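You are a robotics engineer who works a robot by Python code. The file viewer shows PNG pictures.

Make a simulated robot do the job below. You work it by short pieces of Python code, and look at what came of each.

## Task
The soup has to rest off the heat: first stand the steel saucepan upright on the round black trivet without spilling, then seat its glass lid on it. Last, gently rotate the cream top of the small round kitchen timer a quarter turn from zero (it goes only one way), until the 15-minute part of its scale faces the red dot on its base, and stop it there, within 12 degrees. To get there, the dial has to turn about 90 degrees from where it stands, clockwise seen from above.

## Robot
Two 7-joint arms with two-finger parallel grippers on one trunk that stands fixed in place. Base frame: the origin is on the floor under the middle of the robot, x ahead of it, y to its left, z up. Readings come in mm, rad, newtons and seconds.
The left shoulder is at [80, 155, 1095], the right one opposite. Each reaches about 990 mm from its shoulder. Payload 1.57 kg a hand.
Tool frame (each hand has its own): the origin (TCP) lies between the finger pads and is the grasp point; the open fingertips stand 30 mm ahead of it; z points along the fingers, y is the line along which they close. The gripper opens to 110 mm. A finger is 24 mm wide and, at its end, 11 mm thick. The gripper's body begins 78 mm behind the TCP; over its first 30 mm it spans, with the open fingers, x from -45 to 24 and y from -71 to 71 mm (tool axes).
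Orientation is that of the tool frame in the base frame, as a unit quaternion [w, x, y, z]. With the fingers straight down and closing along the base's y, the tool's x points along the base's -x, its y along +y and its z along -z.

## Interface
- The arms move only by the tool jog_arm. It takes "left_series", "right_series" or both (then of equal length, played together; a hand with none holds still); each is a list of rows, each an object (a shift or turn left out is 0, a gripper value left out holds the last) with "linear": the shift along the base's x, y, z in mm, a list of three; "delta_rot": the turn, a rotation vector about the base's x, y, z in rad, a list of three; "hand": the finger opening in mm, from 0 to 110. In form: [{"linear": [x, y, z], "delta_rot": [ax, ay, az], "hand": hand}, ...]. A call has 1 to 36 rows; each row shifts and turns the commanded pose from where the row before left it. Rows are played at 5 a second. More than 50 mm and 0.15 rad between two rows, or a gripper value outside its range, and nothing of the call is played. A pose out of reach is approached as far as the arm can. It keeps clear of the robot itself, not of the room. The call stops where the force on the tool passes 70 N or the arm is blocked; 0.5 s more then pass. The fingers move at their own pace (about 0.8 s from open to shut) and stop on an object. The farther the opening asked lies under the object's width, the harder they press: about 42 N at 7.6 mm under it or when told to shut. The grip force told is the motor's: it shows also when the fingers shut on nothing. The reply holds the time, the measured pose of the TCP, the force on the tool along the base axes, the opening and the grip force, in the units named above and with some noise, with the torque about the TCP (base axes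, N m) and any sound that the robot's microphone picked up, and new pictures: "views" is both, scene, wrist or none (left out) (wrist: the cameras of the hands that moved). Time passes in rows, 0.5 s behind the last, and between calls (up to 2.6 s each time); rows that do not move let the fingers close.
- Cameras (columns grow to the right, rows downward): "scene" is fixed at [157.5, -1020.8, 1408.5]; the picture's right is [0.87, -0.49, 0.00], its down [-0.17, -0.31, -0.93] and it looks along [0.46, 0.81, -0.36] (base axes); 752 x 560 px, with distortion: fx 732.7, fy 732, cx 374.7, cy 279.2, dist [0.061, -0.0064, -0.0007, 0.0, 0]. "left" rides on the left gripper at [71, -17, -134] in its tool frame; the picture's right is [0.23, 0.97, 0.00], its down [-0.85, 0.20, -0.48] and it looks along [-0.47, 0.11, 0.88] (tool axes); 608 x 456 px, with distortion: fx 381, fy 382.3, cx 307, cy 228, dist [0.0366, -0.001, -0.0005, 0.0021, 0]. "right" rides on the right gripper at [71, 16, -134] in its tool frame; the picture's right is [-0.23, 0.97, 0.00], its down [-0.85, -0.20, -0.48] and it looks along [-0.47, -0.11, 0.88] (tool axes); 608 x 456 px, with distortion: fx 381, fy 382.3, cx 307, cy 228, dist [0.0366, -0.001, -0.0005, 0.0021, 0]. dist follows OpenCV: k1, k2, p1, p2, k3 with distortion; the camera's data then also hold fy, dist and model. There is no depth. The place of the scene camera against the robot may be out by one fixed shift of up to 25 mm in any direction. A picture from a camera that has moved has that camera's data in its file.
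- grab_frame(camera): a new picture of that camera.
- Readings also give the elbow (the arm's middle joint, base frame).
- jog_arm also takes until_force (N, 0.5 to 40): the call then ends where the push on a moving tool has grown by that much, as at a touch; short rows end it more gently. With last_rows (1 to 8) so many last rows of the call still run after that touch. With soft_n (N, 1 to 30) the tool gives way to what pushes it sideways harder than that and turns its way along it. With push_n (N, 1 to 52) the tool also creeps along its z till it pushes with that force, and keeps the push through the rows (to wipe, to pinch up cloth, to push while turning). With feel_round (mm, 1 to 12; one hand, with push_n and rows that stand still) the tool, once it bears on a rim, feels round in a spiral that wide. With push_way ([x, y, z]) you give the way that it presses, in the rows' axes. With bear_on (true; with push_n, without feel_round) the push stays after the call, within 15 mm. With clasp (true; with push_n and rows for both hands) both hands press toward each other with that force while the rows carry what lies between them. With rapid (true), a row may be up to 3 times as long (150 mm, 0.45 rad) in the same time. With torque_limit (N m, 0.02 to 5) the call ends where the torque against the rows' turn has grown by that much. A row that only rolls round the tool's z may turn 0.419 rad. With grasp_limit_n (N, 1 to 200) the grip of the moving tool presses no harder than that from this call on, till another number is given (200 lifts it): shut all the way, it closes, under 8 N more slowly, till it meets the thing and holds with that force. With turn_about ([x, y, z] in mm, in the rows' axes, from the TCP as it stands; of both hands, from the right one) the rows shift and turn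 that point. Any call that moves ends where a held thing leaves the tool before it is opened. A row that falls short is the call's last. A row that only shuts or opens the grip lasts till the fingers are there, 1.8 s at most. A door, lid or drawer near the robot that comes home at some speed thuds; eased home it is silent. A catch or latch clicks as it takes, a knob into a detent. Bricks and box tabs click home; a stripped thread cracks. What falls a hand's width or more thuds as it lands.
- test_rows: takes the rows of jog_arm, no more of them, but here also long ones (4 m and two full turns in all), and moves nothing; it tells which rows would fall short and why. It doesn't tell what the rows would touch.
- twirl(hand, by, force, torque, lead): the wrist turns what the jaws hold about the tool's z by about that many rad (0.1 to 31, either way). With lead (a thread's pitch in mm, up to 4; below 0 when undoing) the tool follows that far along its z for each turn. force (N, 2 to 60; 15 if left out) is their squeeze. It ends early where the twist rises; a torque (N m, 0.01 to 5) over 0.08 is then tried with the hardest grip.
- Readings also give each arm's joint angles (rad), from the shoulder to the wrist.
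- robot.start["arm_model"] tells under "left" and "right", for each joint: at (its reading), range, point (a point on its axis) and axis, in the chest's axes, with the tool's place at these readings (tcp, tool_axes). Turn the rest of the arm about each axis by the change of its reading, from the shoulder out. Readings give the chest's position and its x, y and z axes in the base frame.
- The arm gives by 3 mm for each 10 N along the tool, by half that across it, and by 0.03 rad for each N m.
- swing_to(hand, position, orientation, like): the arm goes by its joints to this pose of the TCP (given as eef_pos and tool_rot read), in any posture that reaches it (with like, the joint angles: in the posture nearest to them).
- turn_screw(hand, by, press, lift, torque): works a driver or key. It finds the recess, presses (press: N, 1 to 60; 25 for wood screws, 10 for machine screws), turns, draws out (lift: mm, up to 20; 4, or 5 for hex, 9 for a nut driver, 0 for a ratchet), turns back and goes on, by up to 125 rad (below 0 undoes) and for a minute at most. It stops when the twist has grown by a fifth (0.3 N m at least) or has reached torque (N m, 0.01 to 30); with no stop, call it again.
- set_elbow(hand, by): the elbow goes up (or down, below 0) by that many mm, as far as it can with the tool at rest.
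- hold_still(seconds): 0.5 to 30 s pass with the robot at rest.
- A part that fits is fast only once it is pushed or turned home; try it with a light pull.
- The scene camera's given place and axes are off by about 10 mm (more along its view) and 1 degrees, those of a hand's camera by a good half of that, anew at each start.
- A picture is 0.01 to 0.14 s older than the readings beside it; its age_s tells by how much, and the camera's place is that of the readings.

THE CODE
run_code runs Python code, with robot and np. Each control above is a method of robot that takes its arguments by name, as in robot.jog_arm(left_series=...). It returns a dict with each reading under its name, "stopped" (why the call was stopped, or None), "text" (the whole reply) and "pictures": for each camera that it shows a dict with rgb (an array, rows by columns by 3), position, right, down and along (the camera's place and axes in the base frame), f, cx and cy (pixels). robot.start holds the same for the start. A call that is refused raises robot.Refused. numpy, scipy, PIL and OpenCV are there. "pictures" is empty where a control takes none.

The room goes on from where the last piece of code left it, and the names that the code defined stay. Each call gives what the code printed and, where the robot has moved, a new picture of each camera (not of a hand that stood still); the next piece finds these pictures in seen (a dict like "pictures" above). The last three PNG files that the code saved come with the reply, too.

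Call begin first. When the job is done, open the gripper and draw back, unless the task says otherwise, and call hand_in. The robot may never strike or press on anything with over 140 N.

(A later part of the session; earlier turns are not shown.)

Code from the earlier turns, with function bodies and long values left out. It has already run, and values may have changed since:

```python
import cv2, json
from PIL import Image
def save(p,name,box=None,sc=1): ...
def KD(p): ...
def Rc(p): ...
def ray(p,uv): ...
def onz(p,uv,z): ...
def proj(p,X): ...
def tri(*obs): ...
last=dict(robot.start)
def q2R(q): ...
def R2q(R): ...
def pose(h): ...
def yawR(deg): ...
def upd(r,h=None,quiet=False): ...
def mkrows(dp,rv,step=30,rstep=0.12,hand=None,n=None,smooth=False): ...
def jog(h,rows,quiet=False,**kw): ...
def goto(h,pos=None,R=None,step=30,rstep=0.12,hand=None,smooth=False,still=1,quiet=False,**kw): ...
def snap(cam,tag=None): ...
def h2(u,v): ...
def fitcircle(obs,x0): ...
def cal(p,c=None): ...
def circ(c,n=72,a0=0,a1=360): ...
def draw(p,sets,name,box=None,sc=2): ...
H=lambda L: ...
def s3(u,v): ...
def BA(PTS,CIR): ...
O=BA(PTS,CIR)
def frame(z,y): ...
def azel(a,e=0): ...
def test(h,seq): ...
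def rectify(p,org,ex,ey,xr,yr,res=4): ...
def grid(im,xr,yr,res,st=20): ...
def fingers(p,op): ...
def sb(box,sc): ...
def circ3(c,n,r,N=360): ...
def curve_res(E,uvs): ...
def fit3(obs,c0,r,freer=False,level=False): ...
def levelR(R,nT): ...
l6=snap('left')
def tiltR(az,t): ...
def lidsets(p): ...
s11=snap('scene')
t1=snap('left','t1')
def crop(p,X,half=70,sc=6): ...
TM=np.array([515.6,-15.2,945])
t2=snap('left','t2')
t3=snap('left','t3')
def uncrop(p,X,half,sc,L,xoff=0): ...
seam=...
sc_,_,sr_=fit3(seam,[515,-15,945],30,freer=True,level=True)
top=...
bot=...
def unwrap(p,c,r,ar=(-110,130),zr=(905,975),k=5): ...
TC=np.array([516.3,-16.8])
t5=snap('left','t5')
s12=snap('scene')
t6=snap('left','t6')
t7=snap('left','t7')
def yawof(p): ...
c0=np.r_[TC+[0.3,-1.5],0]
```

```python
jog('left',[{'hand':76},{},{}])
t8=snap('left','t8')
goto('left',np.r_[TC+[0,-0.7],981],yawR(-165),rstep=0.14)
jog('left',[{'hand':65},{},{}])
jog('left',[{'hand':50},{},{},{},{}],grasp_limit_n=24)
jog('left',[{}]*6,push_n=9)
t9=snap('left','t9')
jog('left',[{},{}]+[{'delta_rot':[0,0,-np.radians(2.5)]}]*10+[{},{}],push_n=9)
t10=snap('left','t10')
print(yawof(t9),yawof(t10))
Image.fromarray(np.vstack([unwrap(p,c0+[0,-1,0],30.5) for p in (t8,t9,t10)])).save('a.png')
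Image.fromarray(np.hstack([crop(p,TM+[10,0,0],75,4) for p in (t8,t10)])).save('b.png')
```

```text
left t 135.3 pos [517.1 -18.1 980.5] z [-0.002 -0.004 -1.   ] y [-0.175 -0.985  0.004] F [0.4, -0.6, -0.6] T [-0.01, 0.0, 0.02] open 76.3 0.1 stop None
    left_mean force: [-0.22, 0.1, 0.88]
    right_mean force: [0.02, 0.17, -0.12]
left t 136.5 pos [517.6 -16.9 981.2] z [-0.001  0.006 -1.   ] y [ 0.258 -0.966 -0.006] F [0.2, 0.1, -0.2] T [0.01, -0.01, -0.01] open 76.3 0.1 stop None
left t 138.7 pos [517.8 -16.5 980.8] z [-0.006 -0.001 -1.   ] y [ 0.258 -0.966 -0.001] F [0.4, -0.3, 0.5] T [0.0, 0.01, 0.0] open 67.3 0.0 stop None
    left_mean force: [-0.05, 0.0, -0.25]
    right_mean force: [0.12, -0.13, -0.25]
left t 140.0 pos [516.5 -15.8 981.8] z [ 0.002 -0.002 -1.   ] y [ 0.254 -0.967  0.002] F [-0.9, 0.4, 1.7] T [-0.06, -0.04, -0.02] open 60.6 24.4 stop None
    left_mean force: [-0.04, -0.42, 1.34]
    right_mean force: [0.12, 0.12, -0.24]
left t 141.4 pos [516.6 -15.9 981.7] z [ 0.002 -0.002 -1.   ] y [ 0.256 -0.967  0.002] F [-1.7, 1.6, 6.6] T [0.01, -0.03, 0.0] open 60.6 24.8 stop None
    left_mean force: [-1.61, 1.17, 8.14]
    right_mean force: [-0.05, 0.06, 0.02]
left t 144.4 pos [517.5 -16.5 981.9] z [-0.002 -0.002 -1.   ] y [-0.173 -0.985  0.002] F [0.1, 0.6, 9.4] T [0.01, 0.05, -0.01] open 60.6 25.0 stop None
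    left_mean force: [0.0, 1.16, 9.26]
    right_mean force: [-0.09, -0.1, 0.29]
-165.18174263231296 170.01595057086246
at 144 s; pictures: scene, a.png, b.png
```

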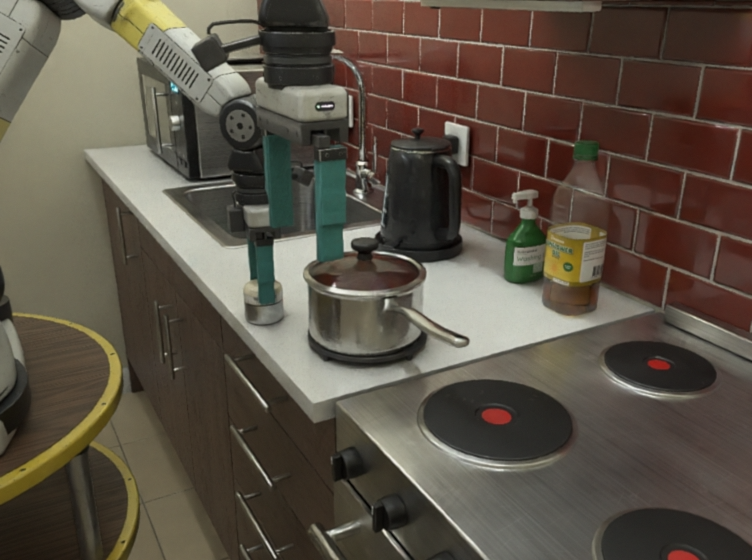

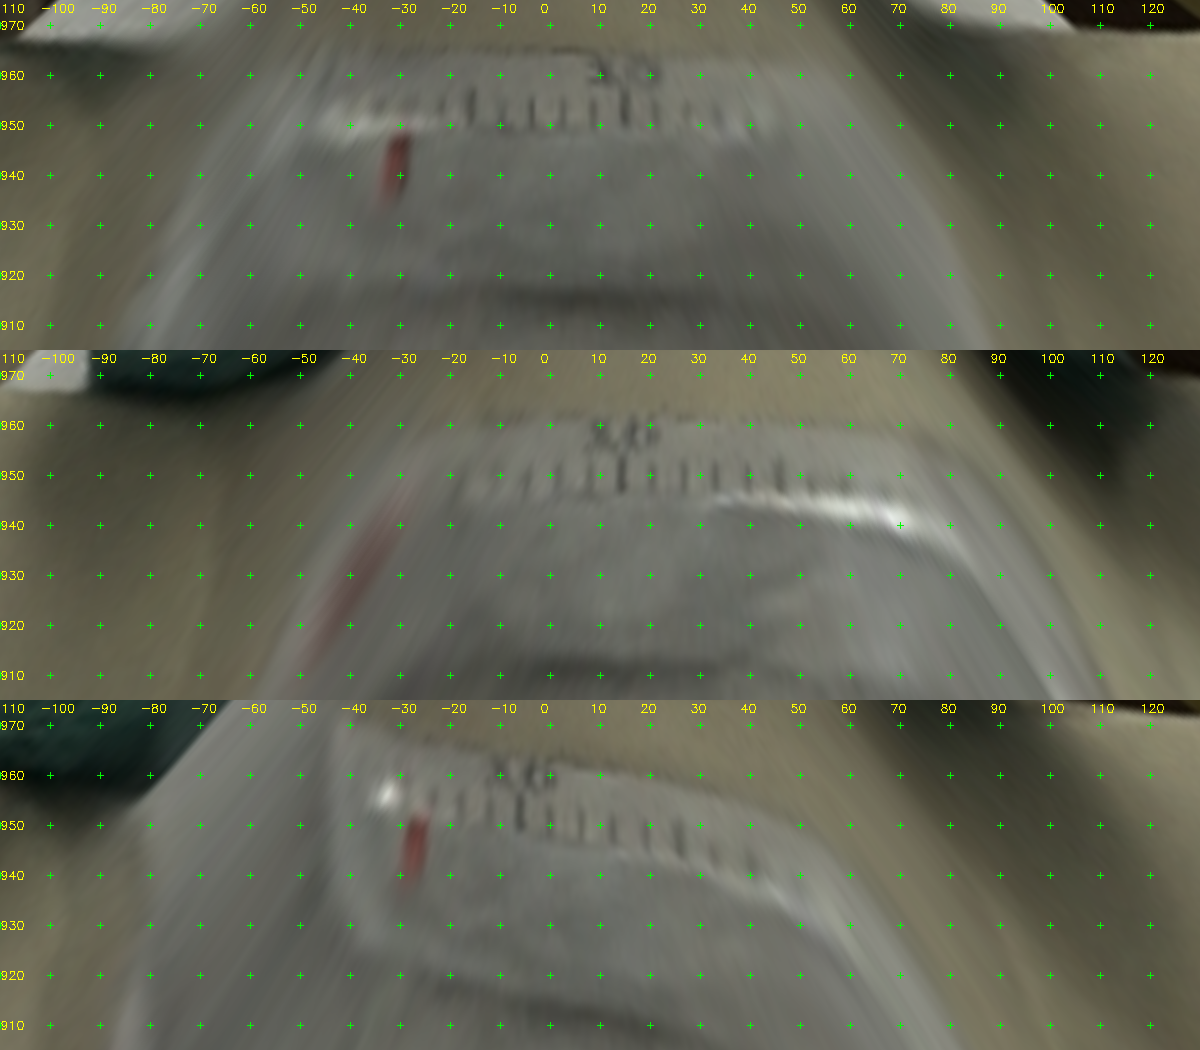

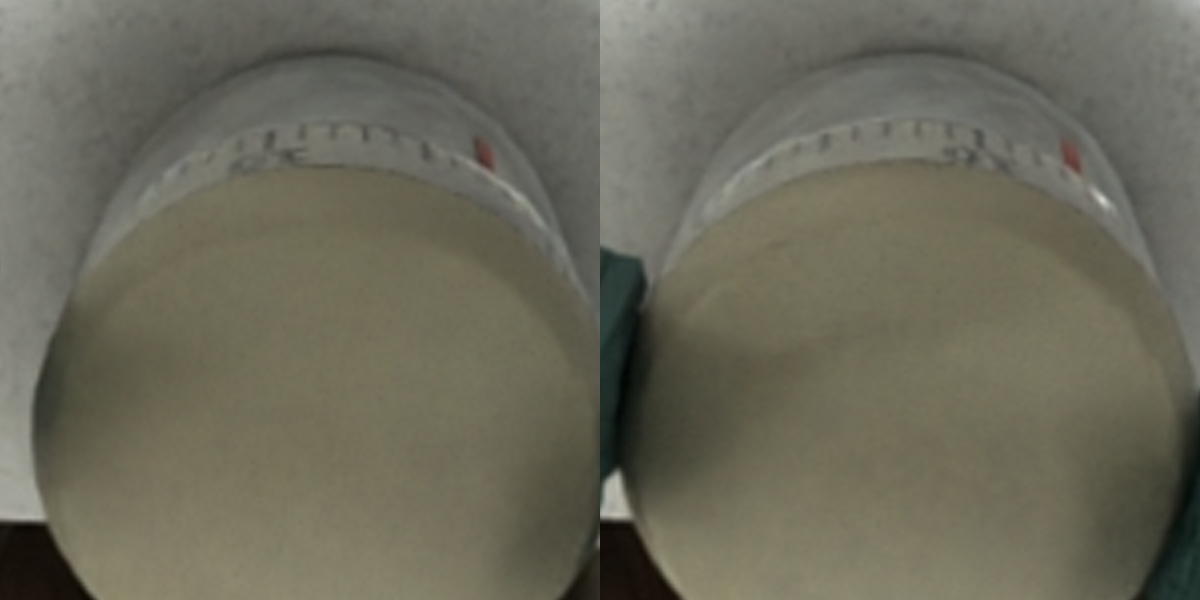

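```python
jog('left',[{'hand':76},{},{}])
t11=snap('left','t11')
goto('left',np.r_[TC+[0,-0.3],981],yawR(-142),rstep=0.14)
jog('left',[{'hand':65},{},{}])
jog('left',[{'hand':50},{},{},{},{}],grasp_limit_n=24)
jog('left',[{}]*6,push_n=9)
t12=snap('left','t12')
jog('left',[{},{}]+[{'delta_rot':[0,0,-np.radians(47/16)]}]*16+[{},{}],push_n=9)
t13=snap('left','t13')
print(yawof(t12),yawof(t13))
Image.fromarray(np.vstack([unwrap(p,c0+[0,0.5,0],30.5) for p in (t11,t13)])).save('a.png')
Image.fromarray(np.hstack([crop(p,TM+[10,0,0],75,4) for p in (t11,t13)])).save('b.png')
```

```text
left t 145.8 pos [517.3 -16.6 981.7] z [-0.004  0.    -1.   ] y [-0.173 -0.985  0.   ] F [-0.3, 0.0, 1.1] T [0.01, 0.02, -0.04] open 75.6 0.0 stop None
    left_mean force: [0.01, 0.13, -0.24]
    right_mean force: [-0.08, -0.11, -0.24]
left t 147.4 pos [515.2 -17.2 978.9] z [ 0.001  0.004 -1.   ] y [ 0.615 -0.789 -0.003] F [0.1, 0.7, 0.4] T [0.02, 0.0, 0.01] open 75.6 0.1 stop None
left t 148.9 pos [514.2 -17.1 977.7] z [ 0.008  0.001 -1.   ] y [ 0.617 -0.787  0.005] F [-0.1, -0.7, -0.1] T [0.02, 0.0, -0.03] open 64.9 0.0 stop None
    left_mean force: [0.16, -0.13, -0.15]
    right_mean force: [-0.05, 0.11, -0.11]
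left t 150.7 pos [515.  -17.7 977.5] z [ 0.002  0.005 -1.   ] y [ 0.617 -0.787 -0.002] F [-0.9, 1.1, 2.3] T [-0.02, 0.02, -0.01] open 61.1 24.7 stop None
    left_mean force: [-0.55, 0.54, 1.29]
    right_mean force: [0.05, 0.04, 0.04]
left t 152.1 pos [515.  -17.7 977.5] z [ 0.004  0.006 -1.   ] y [ 0.617 -0.787 -0.002] F [-1.4, 1.5, 10.2] T [0.01, 0.02, 0.02] open 61.1 24.5 stop None
    left_mean force: [-1.75, 1.64, 8.23]
    right_mean force: [0.04, 0.11, 0.02]
left t 156.3 pos [515.4 -17.5 977.5] z [ 0.008 -0.003 -1.   ] y [-0.159 -0.987  0.001] F [0.5, 0.6, 8.9] T [0.15, -0.03, 0.01] open 61.1 24.8 stop None
    left_mean force: [0.39, -0.15, 9.05]
    right_mean force: [0.08, -0.71, 0.51]
-141.9334754639809 170.82443337020572
at 156 s; pictures: scene, a.png, b.png
```

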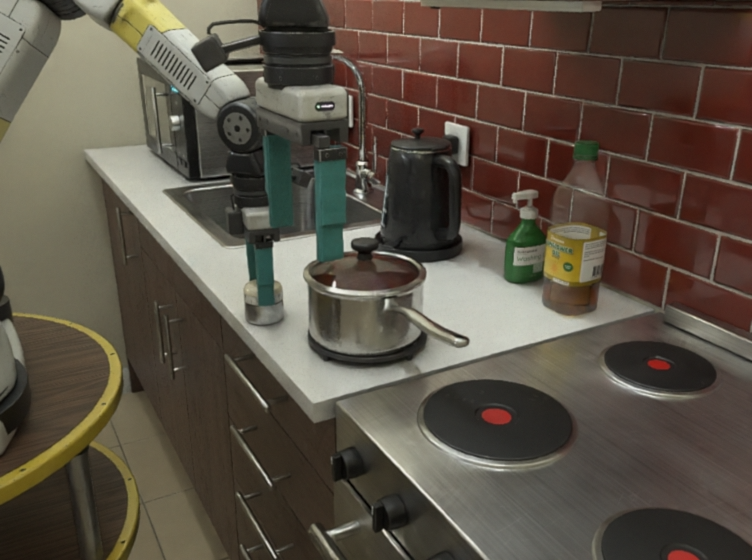

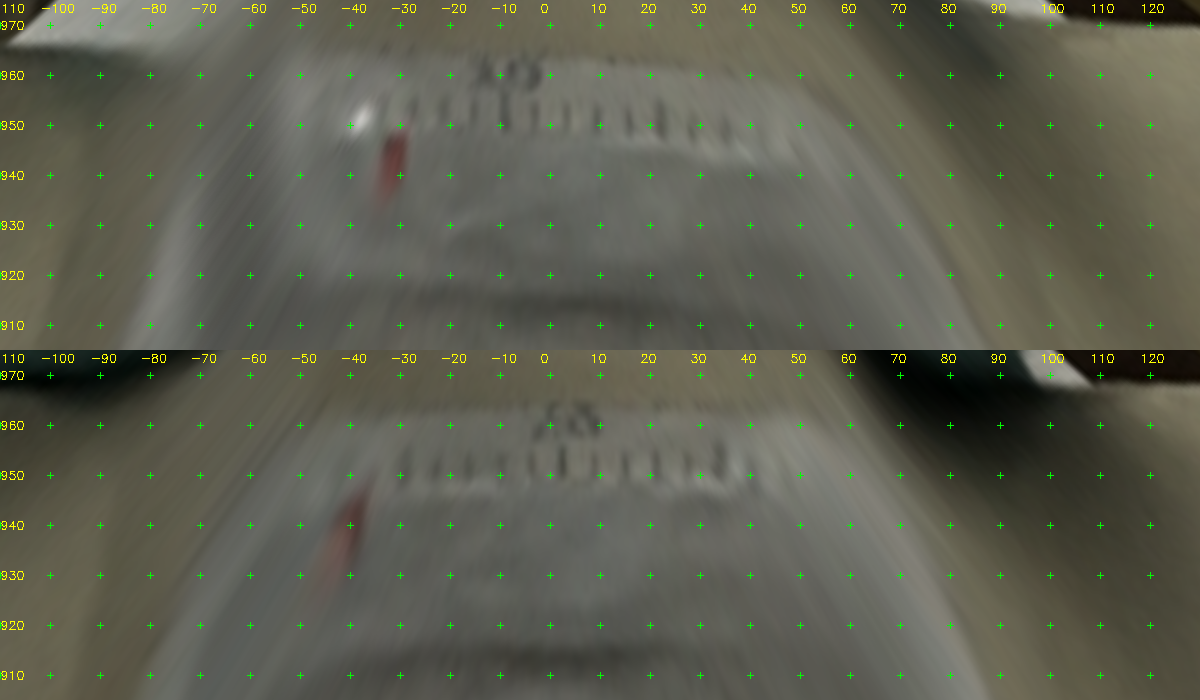

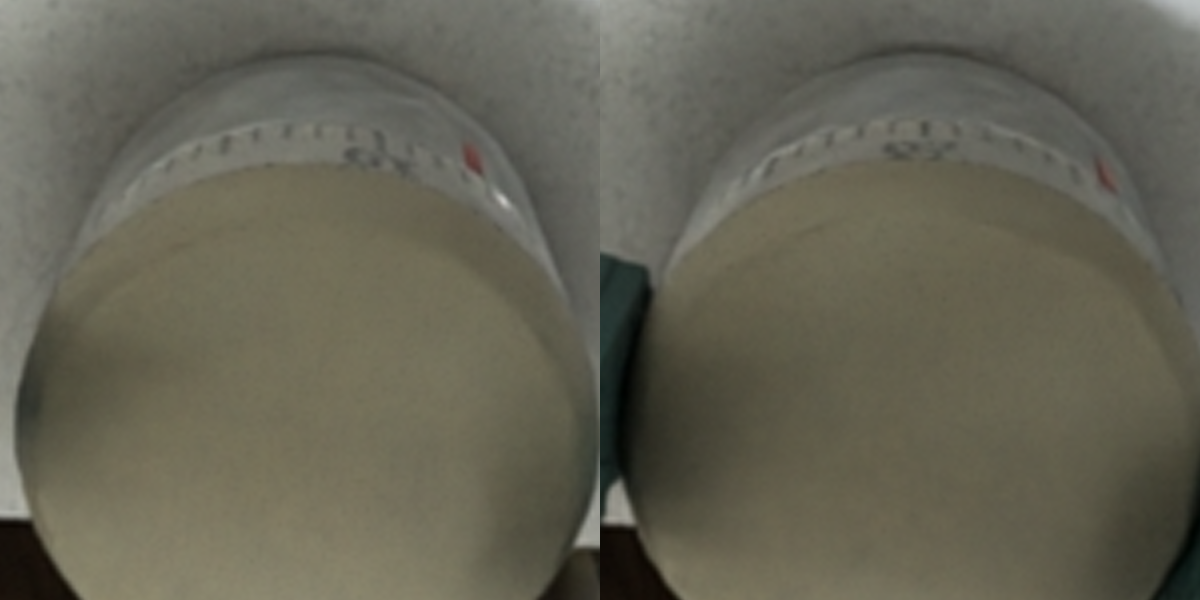

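```python
jog('left',[{'hand':76},{},{}])
t14=snap('left','t14')
goto('left',np.r_[TC+[0,-0.3],982.5],yawR(-184),rstep=0.14,still=2)
jog('left',[{'hand':65},{},{}])
jog('left',[{'hand':50},{},{},{},{}],grasp_limit_n=24)
jog('left',[{}]*7,push_n=12)
t15=snap('left','t15')
jog('left',[{},{}]+[{'delta_rot':[0,0,-np.radians(9/5)]}]*5+[{},{}],push_n=12)
t16=snap('left','t16')
print(yawof(t15),yawof(t16))
Image.fromarray(np.vstack([unwrap(p,c0,30.5) for p in (t14,t15,t16)])).save('a.png')
Image.fromarray(np.hstack([crop(p,TM+[10,0,0],75,4) for p in (t14,t16)])).save('b.png')
```

```text
left t 157.9 pos [515.2 -17.6 977.3] z [ 0.004  0.002 -1.   ] y [-0.157 -0.988 -0.002] F [0.9, -0.5, 0.3] T [-0.02, 0.01, -0.02] open 76.0 0.0 stop None
    left_mean force: [-0.08, -0.11, -0.29]
    right_mean force: [0.0, 0.15, 0.1]
left t 158.6 pos [516.2 -17.  979.5] z [ 0.002 -0.004 -1.   ] y [-0.072 -0.997  0.004] F [0.1, -0.4, 0.0] T [0.05, -0.04, 0.0] open 76.0 0.0 stop None
    left_mean force: [-0.16, -0.33, -0.26]
    right_mean force: [-0.24, -0.06, -0.26]
left t 160.2 pos [515.9 -17.2 979.8] z [-0.004  0.002 -1.   ] y [-0.072 -0.997 -0.002] F [-0.5, 0.3, 0.2] T [-0.01, 0.01, -0.03] open 64.8 0.1 stop None
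    left_mean force: [-0.12, -0.15, -0.05]
    right_mean force: [0.03, -0.2, 0.01]
left t 162.2 pos [516.4 -16.8 979.4] z [-0.002 -0.002 -1.   ] y [-0.07  -0.998  0.002] F [-0.3, -0.5, 0.8] T [-0.03, 0.0, -0.01] open 60.8 24.5 stop None
    left_mean force: [-0.14, 0.1, -0.03]
    right_mean force: [0.04, 0.05, 0.04]
left t 163.8 pos [516.5 -16.9 979.3] z [-0.    -0.002 -1.   ] y [-0.07  -0.998  0.002] F [-2.1, 1.7, 11.9] T [-0.03, 0.07, 0.04] open 60.8 24.8 stop None
    left_mean force: [-2.59, 1.93, 11.05]
    right_mean force: [-0.18, -0.11, 0.1]
left t 165.8 pos [516.6 -16.7 979.3] z [ 0.002 -0.002 -1.   ] y [-0.223 -0.975  0.002] F [-2.4, 3.7, 15.2] T [0.0, 0.11, -0.01] open 60.8 24.3 stop None
    left_mean force: [-0.5, 1.29, 11.59]
    right_mean force: [0.16, -0.27, 0.43]
175.986918120522 167.1423928487966
at 166 s; pictures: scene, left, a.png, b.png
```

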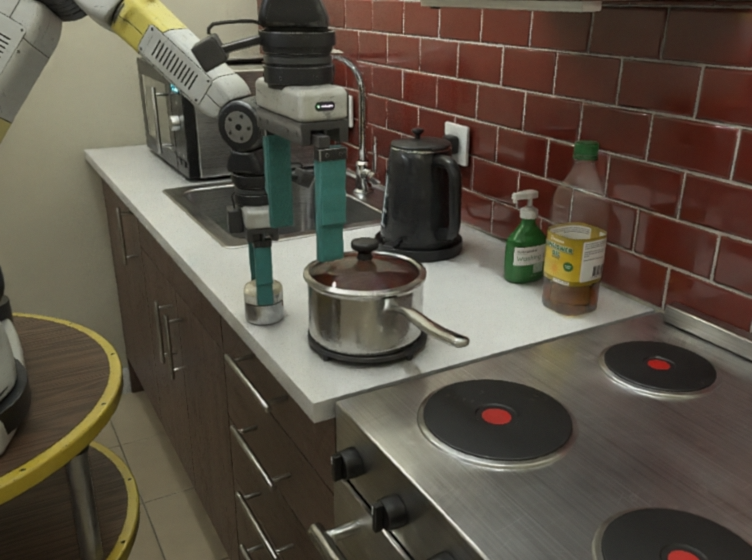

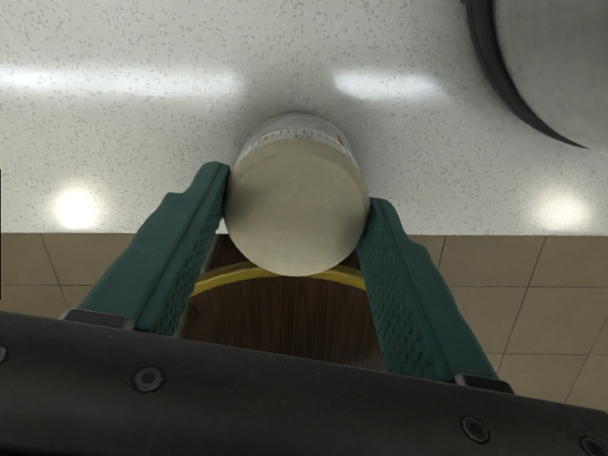

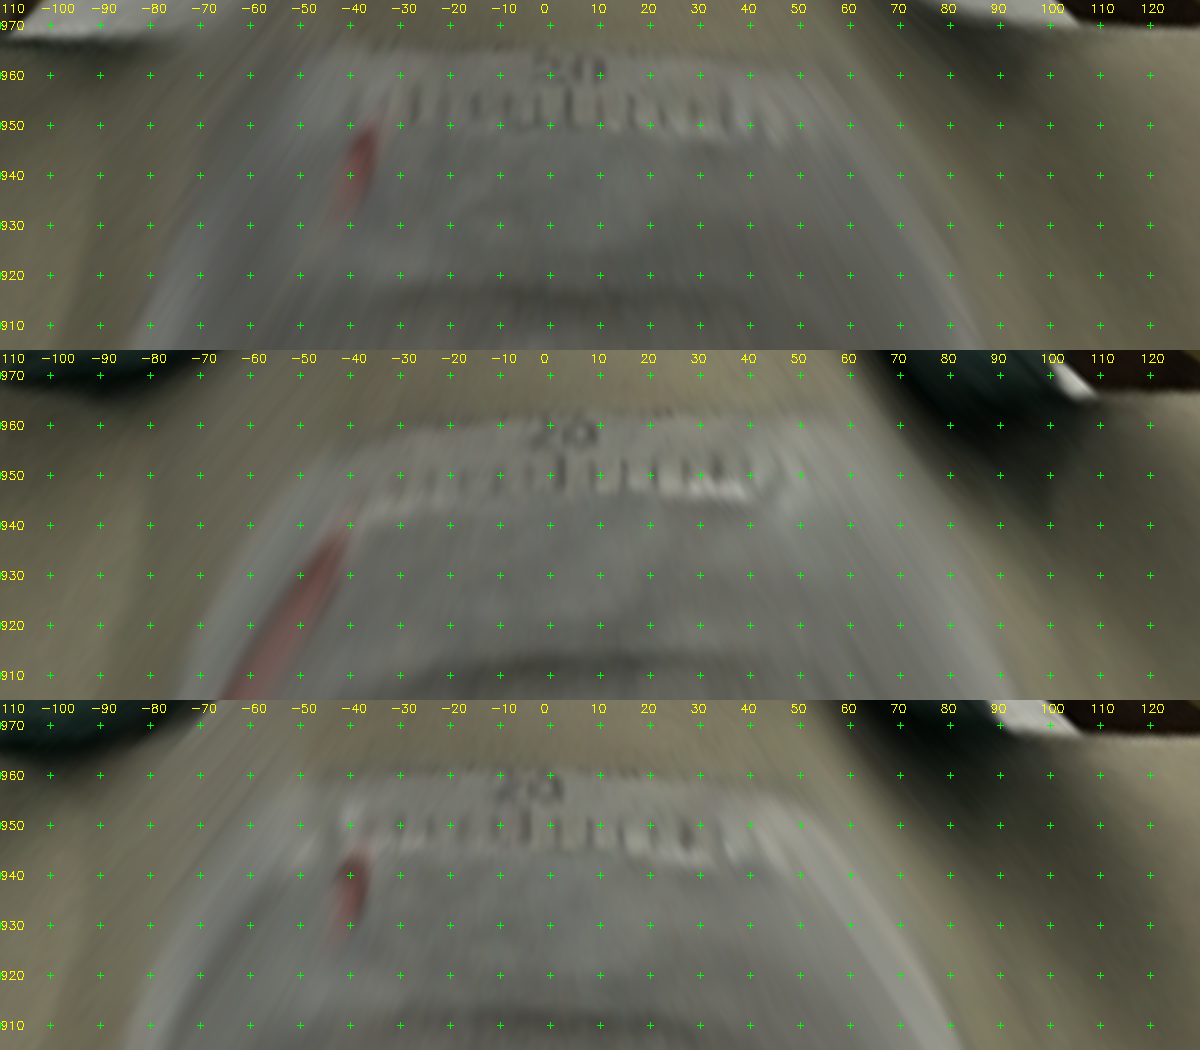

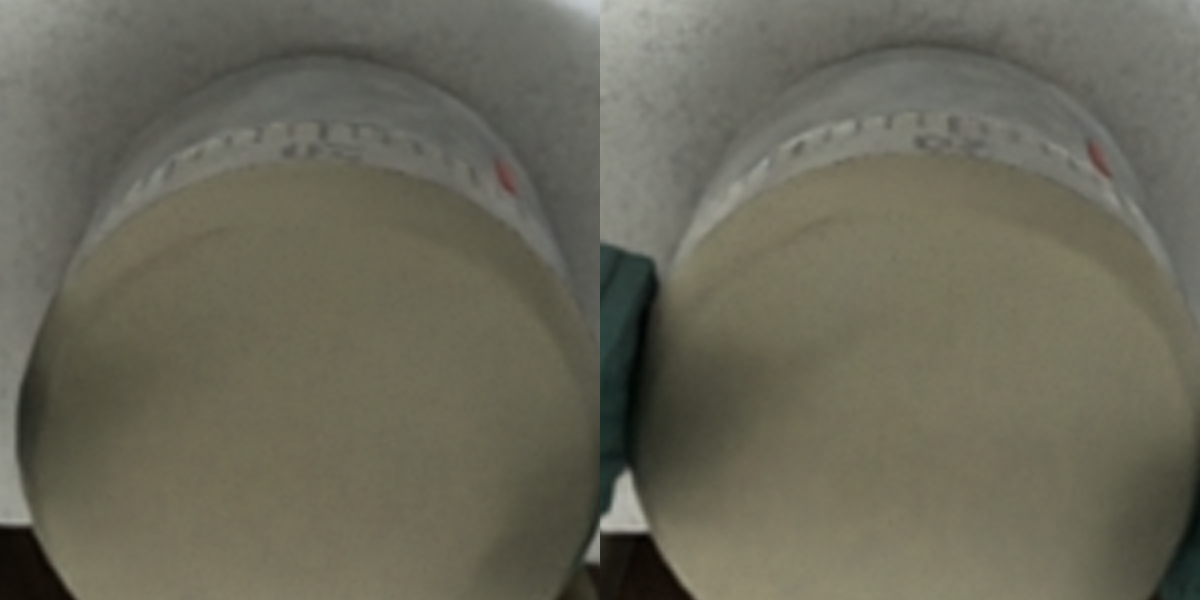

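```python
jog('left',[{'hand':80},{},{}],grasp_limit_n=200)
p,R=pose('left')
goto('left',p+[0,0,70],step=15)
GV2=tiltR(-184,25)
goto('left',[580,0,1060],GV2,step=20)
goto('left',[590,0,1022],GV2,step=10,until_force=4,still=2)
t17=snap('left','t17');print(last['left_joint angles'])
im=crop(t17,TM+[10,0,0],70,7)[::-1,::-1]
Image.fromarray(np.ascontiguousarray(im)).save('a.png')
Image.fromarray(unwrap(t17,c0,30.5)).save('b.png')
```

```text
left t 167.6 pos [516.4 -16.8 979.1] z [-0.    -0.002 -1.   ] y [-0.224 -0.974  0.002] F [-1.1, -0.3, 0.1] T [-0.02, 0.0, 0.0] open 80.1 0.0 stop None
    left_mean force: [0.07, 0.08, 0.49]
    right_mean force: [-0.21, 0.01, 0.12]
left t 169.0 pos [ 515.4  -17.  1045.4] z [ 0.002 -0.002 -1.   ] y [-0.224 -0.974  0.002] F [-0.2, -0.5, -0.3] T [-0.04, -0.02, -0.02] open 80.1 0.1 stop None
left t 170.5 pos [5.8070e+02 6.0000e-01 1.0583e+03] z [-0.427  0.029 -0.904] y [-0.071 -0.997  0.002] F [-0.3, -0.6, 0.1] T [-0.02, 0.0, 0.02] open 80.1 0.2 stop None
left t 172.5 pos [ 5.8910e+02 -3.0000e-01  1.0226e+03] z [-0.427  0.029 -0.904] y [-0.071 -0.997  0.002] F [-0.1, 0.2, -0.6] T [0.0, -0.02, -0.03] open 80.1 0.1 stop None
    left_mean force: [-0.35, 0.1, 0.1]
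    right_mean force: [0.48, 0.33, -0.01]
[-0.014, 0.853, 0.511, 1.241, -0.342, 1.616, -2.644]
at 173 s; pictures: scene, left, a.png, b.png
```

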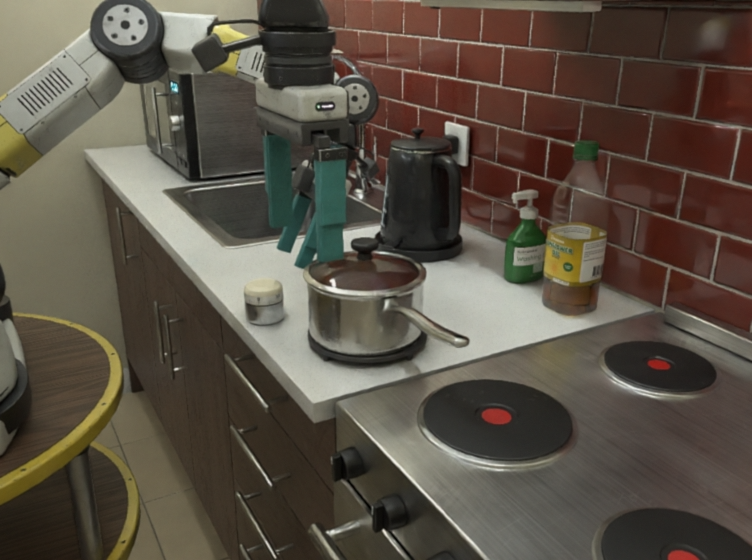

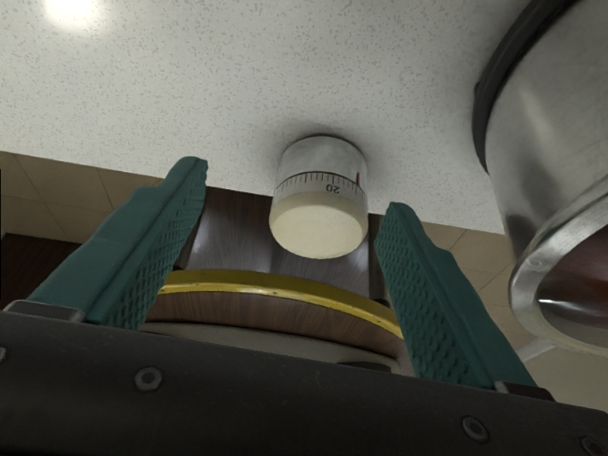

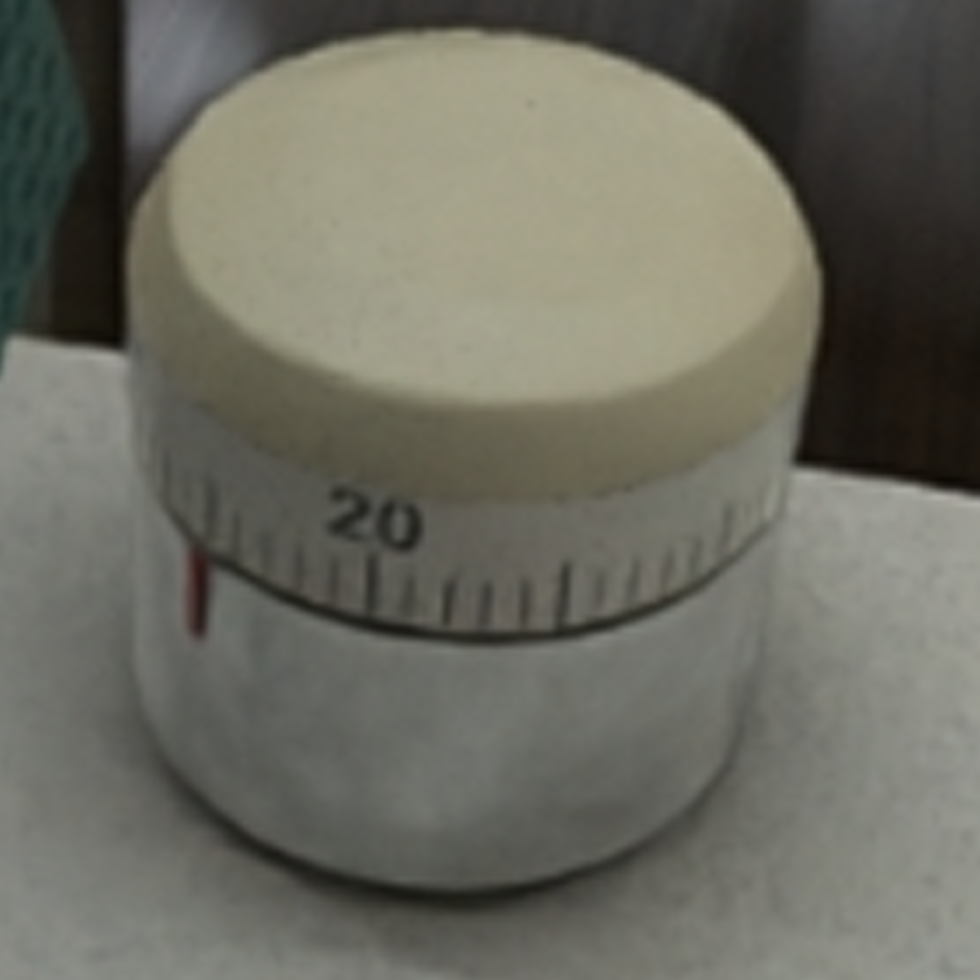

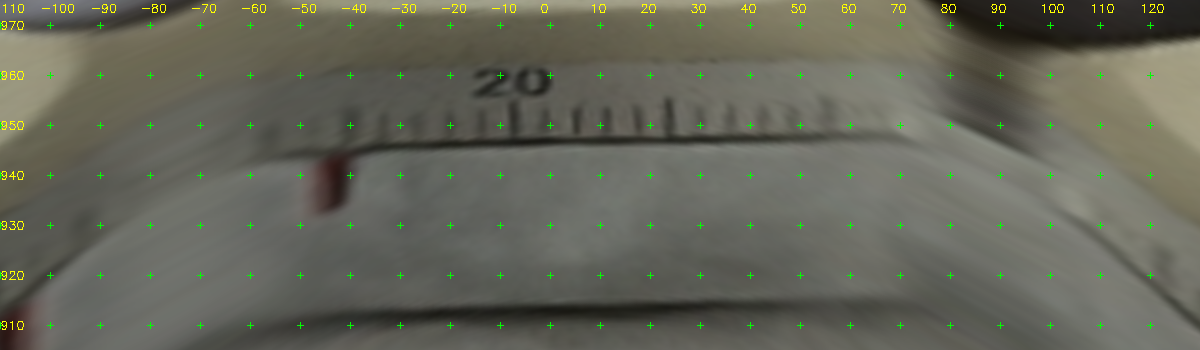

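```python
upd(robot.hold_still(seconds=5),'left')
t18=snap('left','t18')
Image.fromarray(np.vstack([unwrap(p,c0,30.5) for p in (t17,t18)])).save('a.png')
goto('left',[570,20,1150],yawR(-170),hand=110,step=25)
goto('left',[520,20,1200],yawR(-85),rstep=0.14)
goto('left',[480,-20,1230],yawR(-20),rstep=0.14)
goto('right',[400,-480,1260],yawR(0),hand=110)
sf=snap('scene');lf=snap('left')
draw(sf,[circ(O['triv'])],'b.png',(220,190,620,460),3);save(lf,'c.png',None,2)
```

```text
left t 177.5 pos [ 5.8920e+02 -4.0000e-01  1.0226e+03] z [-0.427  0.029 -0.904] y [-0.071 -0.997  0.002] F [-0.2, -0.7, -0.2] T [0.0, 0.03, 0.0] open 80.1 0.1 stop None
    left_mean force: [0.08, 0.06, -0.02]
    right_mean force: [-0.02, 0.02, -0.06]
left t 179.3 pos [ 571.5   18.2 1147.4] z [ 0.002  0.004 -1.   ] y [ 0.169 -0.986 -0.004] F [-0.2, 0.3, 0.2] T [0.03, 0.03, -0.01] open 110.0 0.1 stop None
left t 182.2 pos [ 519.7   22.3 1202. ] z [-0.003  0.006 -1.   ] y [ 0.996  0.095 -0.003] F [0.4, 0.9, 0.1] T [0.02, 0.0, -0.02] open 110.0 0.1 stop None
left t 184.3 pos [ 480.2  -20.6 1230.1] z [ 0.006  0.009 -1.   ] y [0.341 0.94  0.011] F [0.4, 0.0, 0.5] T [-0.01, 0.01, 0.0] open 110.0 0.1 stop None
right t 185.9 pos [ 401.4 -478.7 1261.1] z [ 0.004  0.    -1.   ] y [-0.002  1.    -0.   ] F [-0.7, 0.3, 0.1] T [-0.01, -0.03, 0.0] open 109.7 0.0 stop None
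at 186 s; pictures: scene, right, left, a.png, b.png, c.png
```

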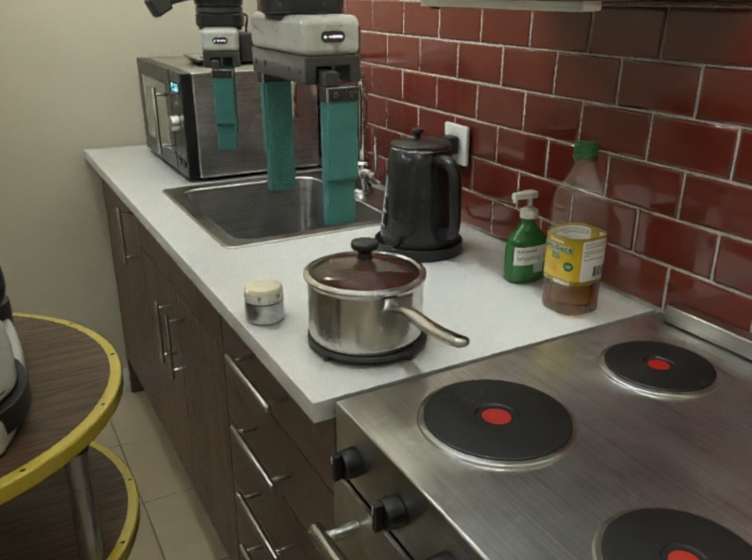

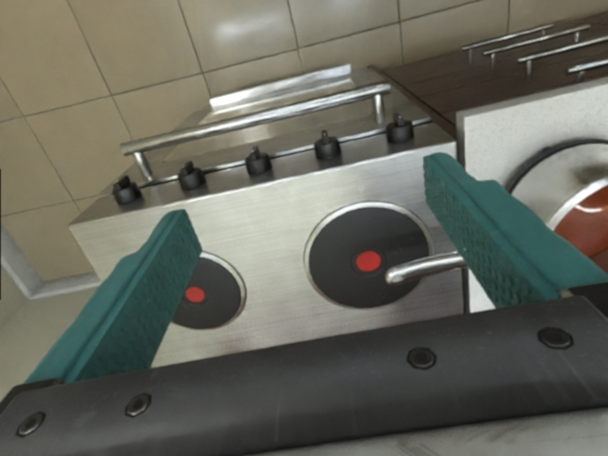

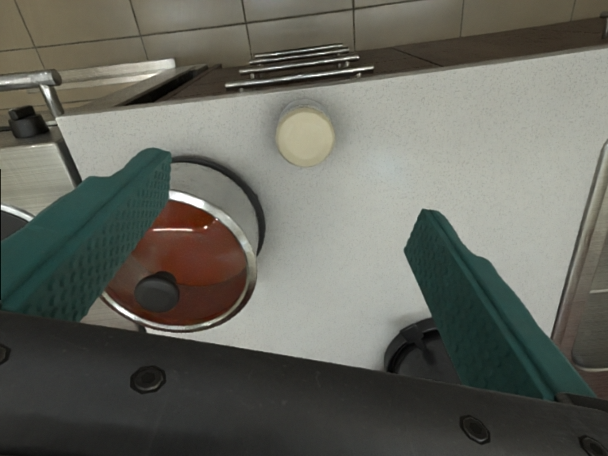

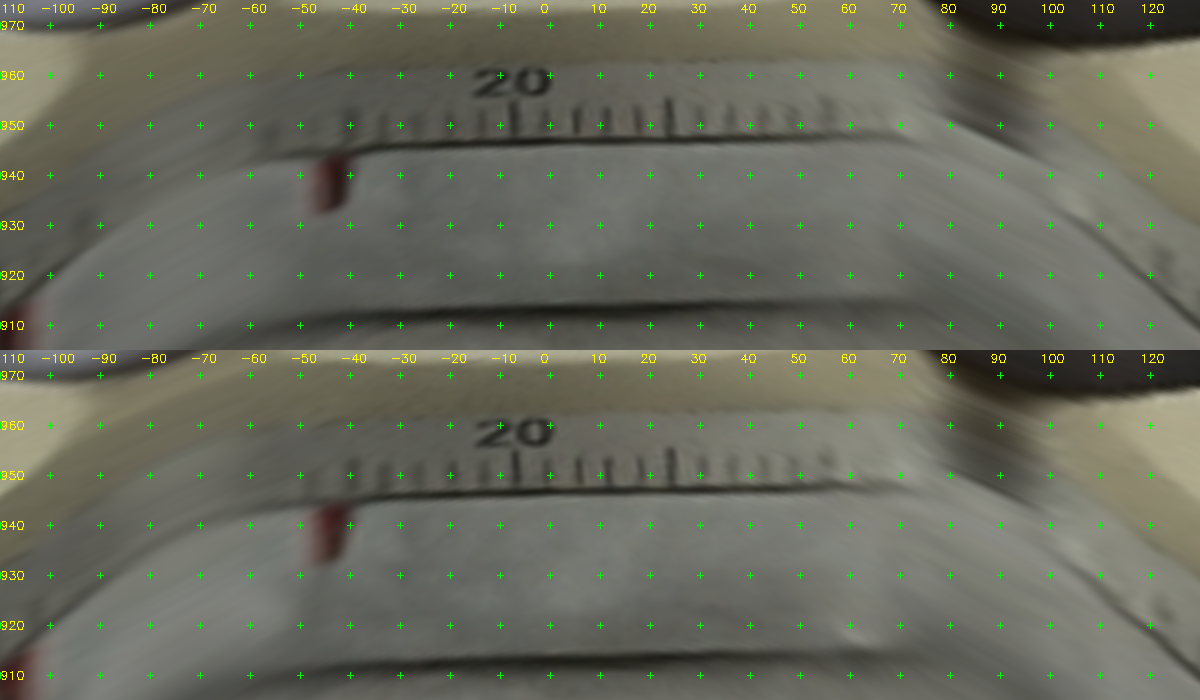

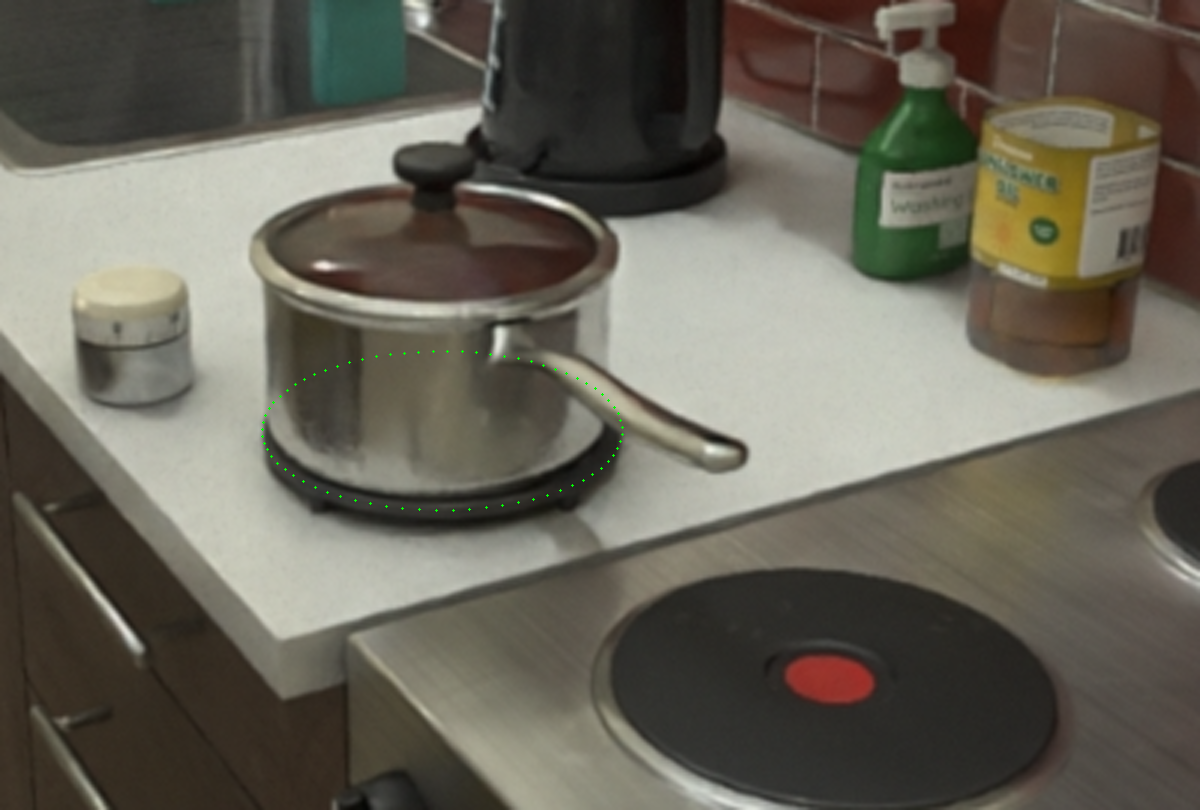

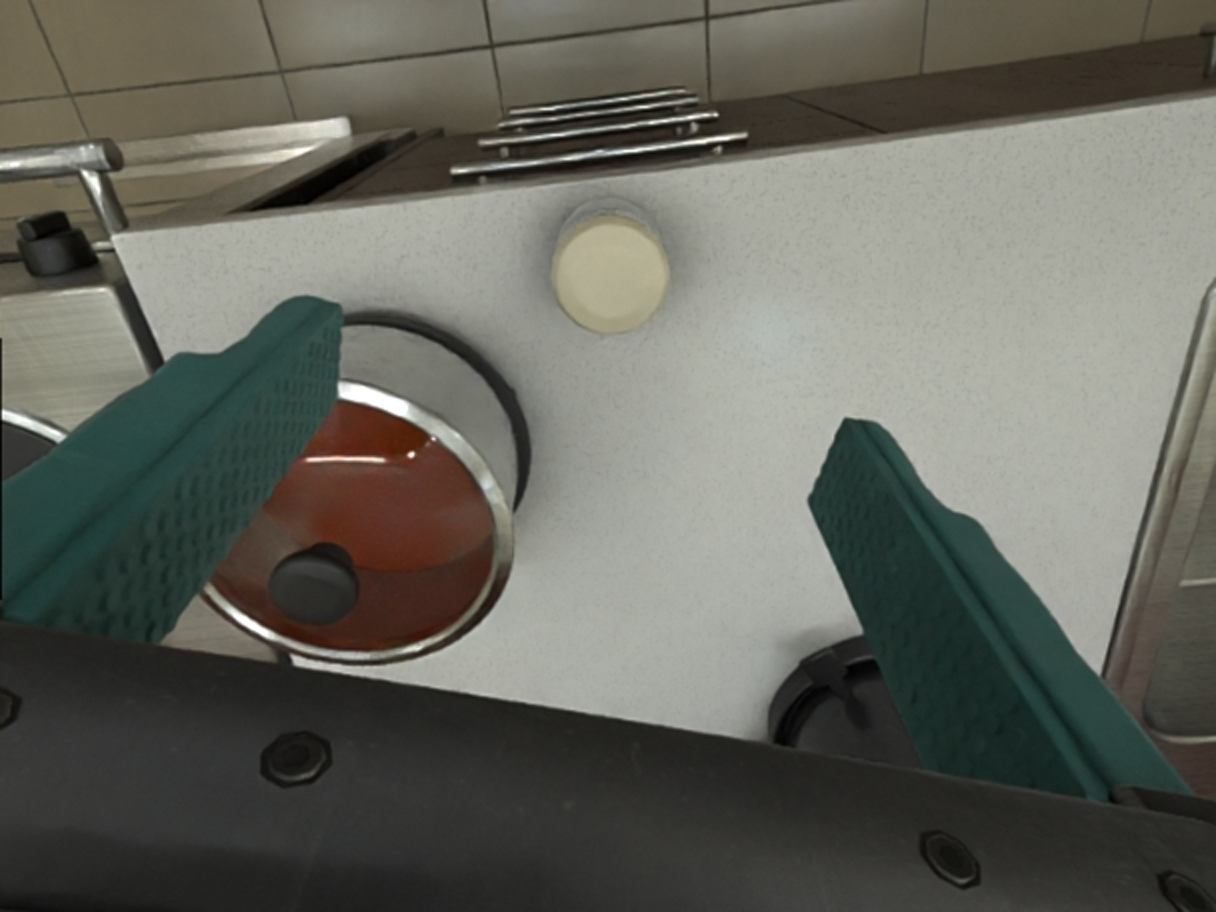

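Request:
hand_in()

```text
Handed in.
```

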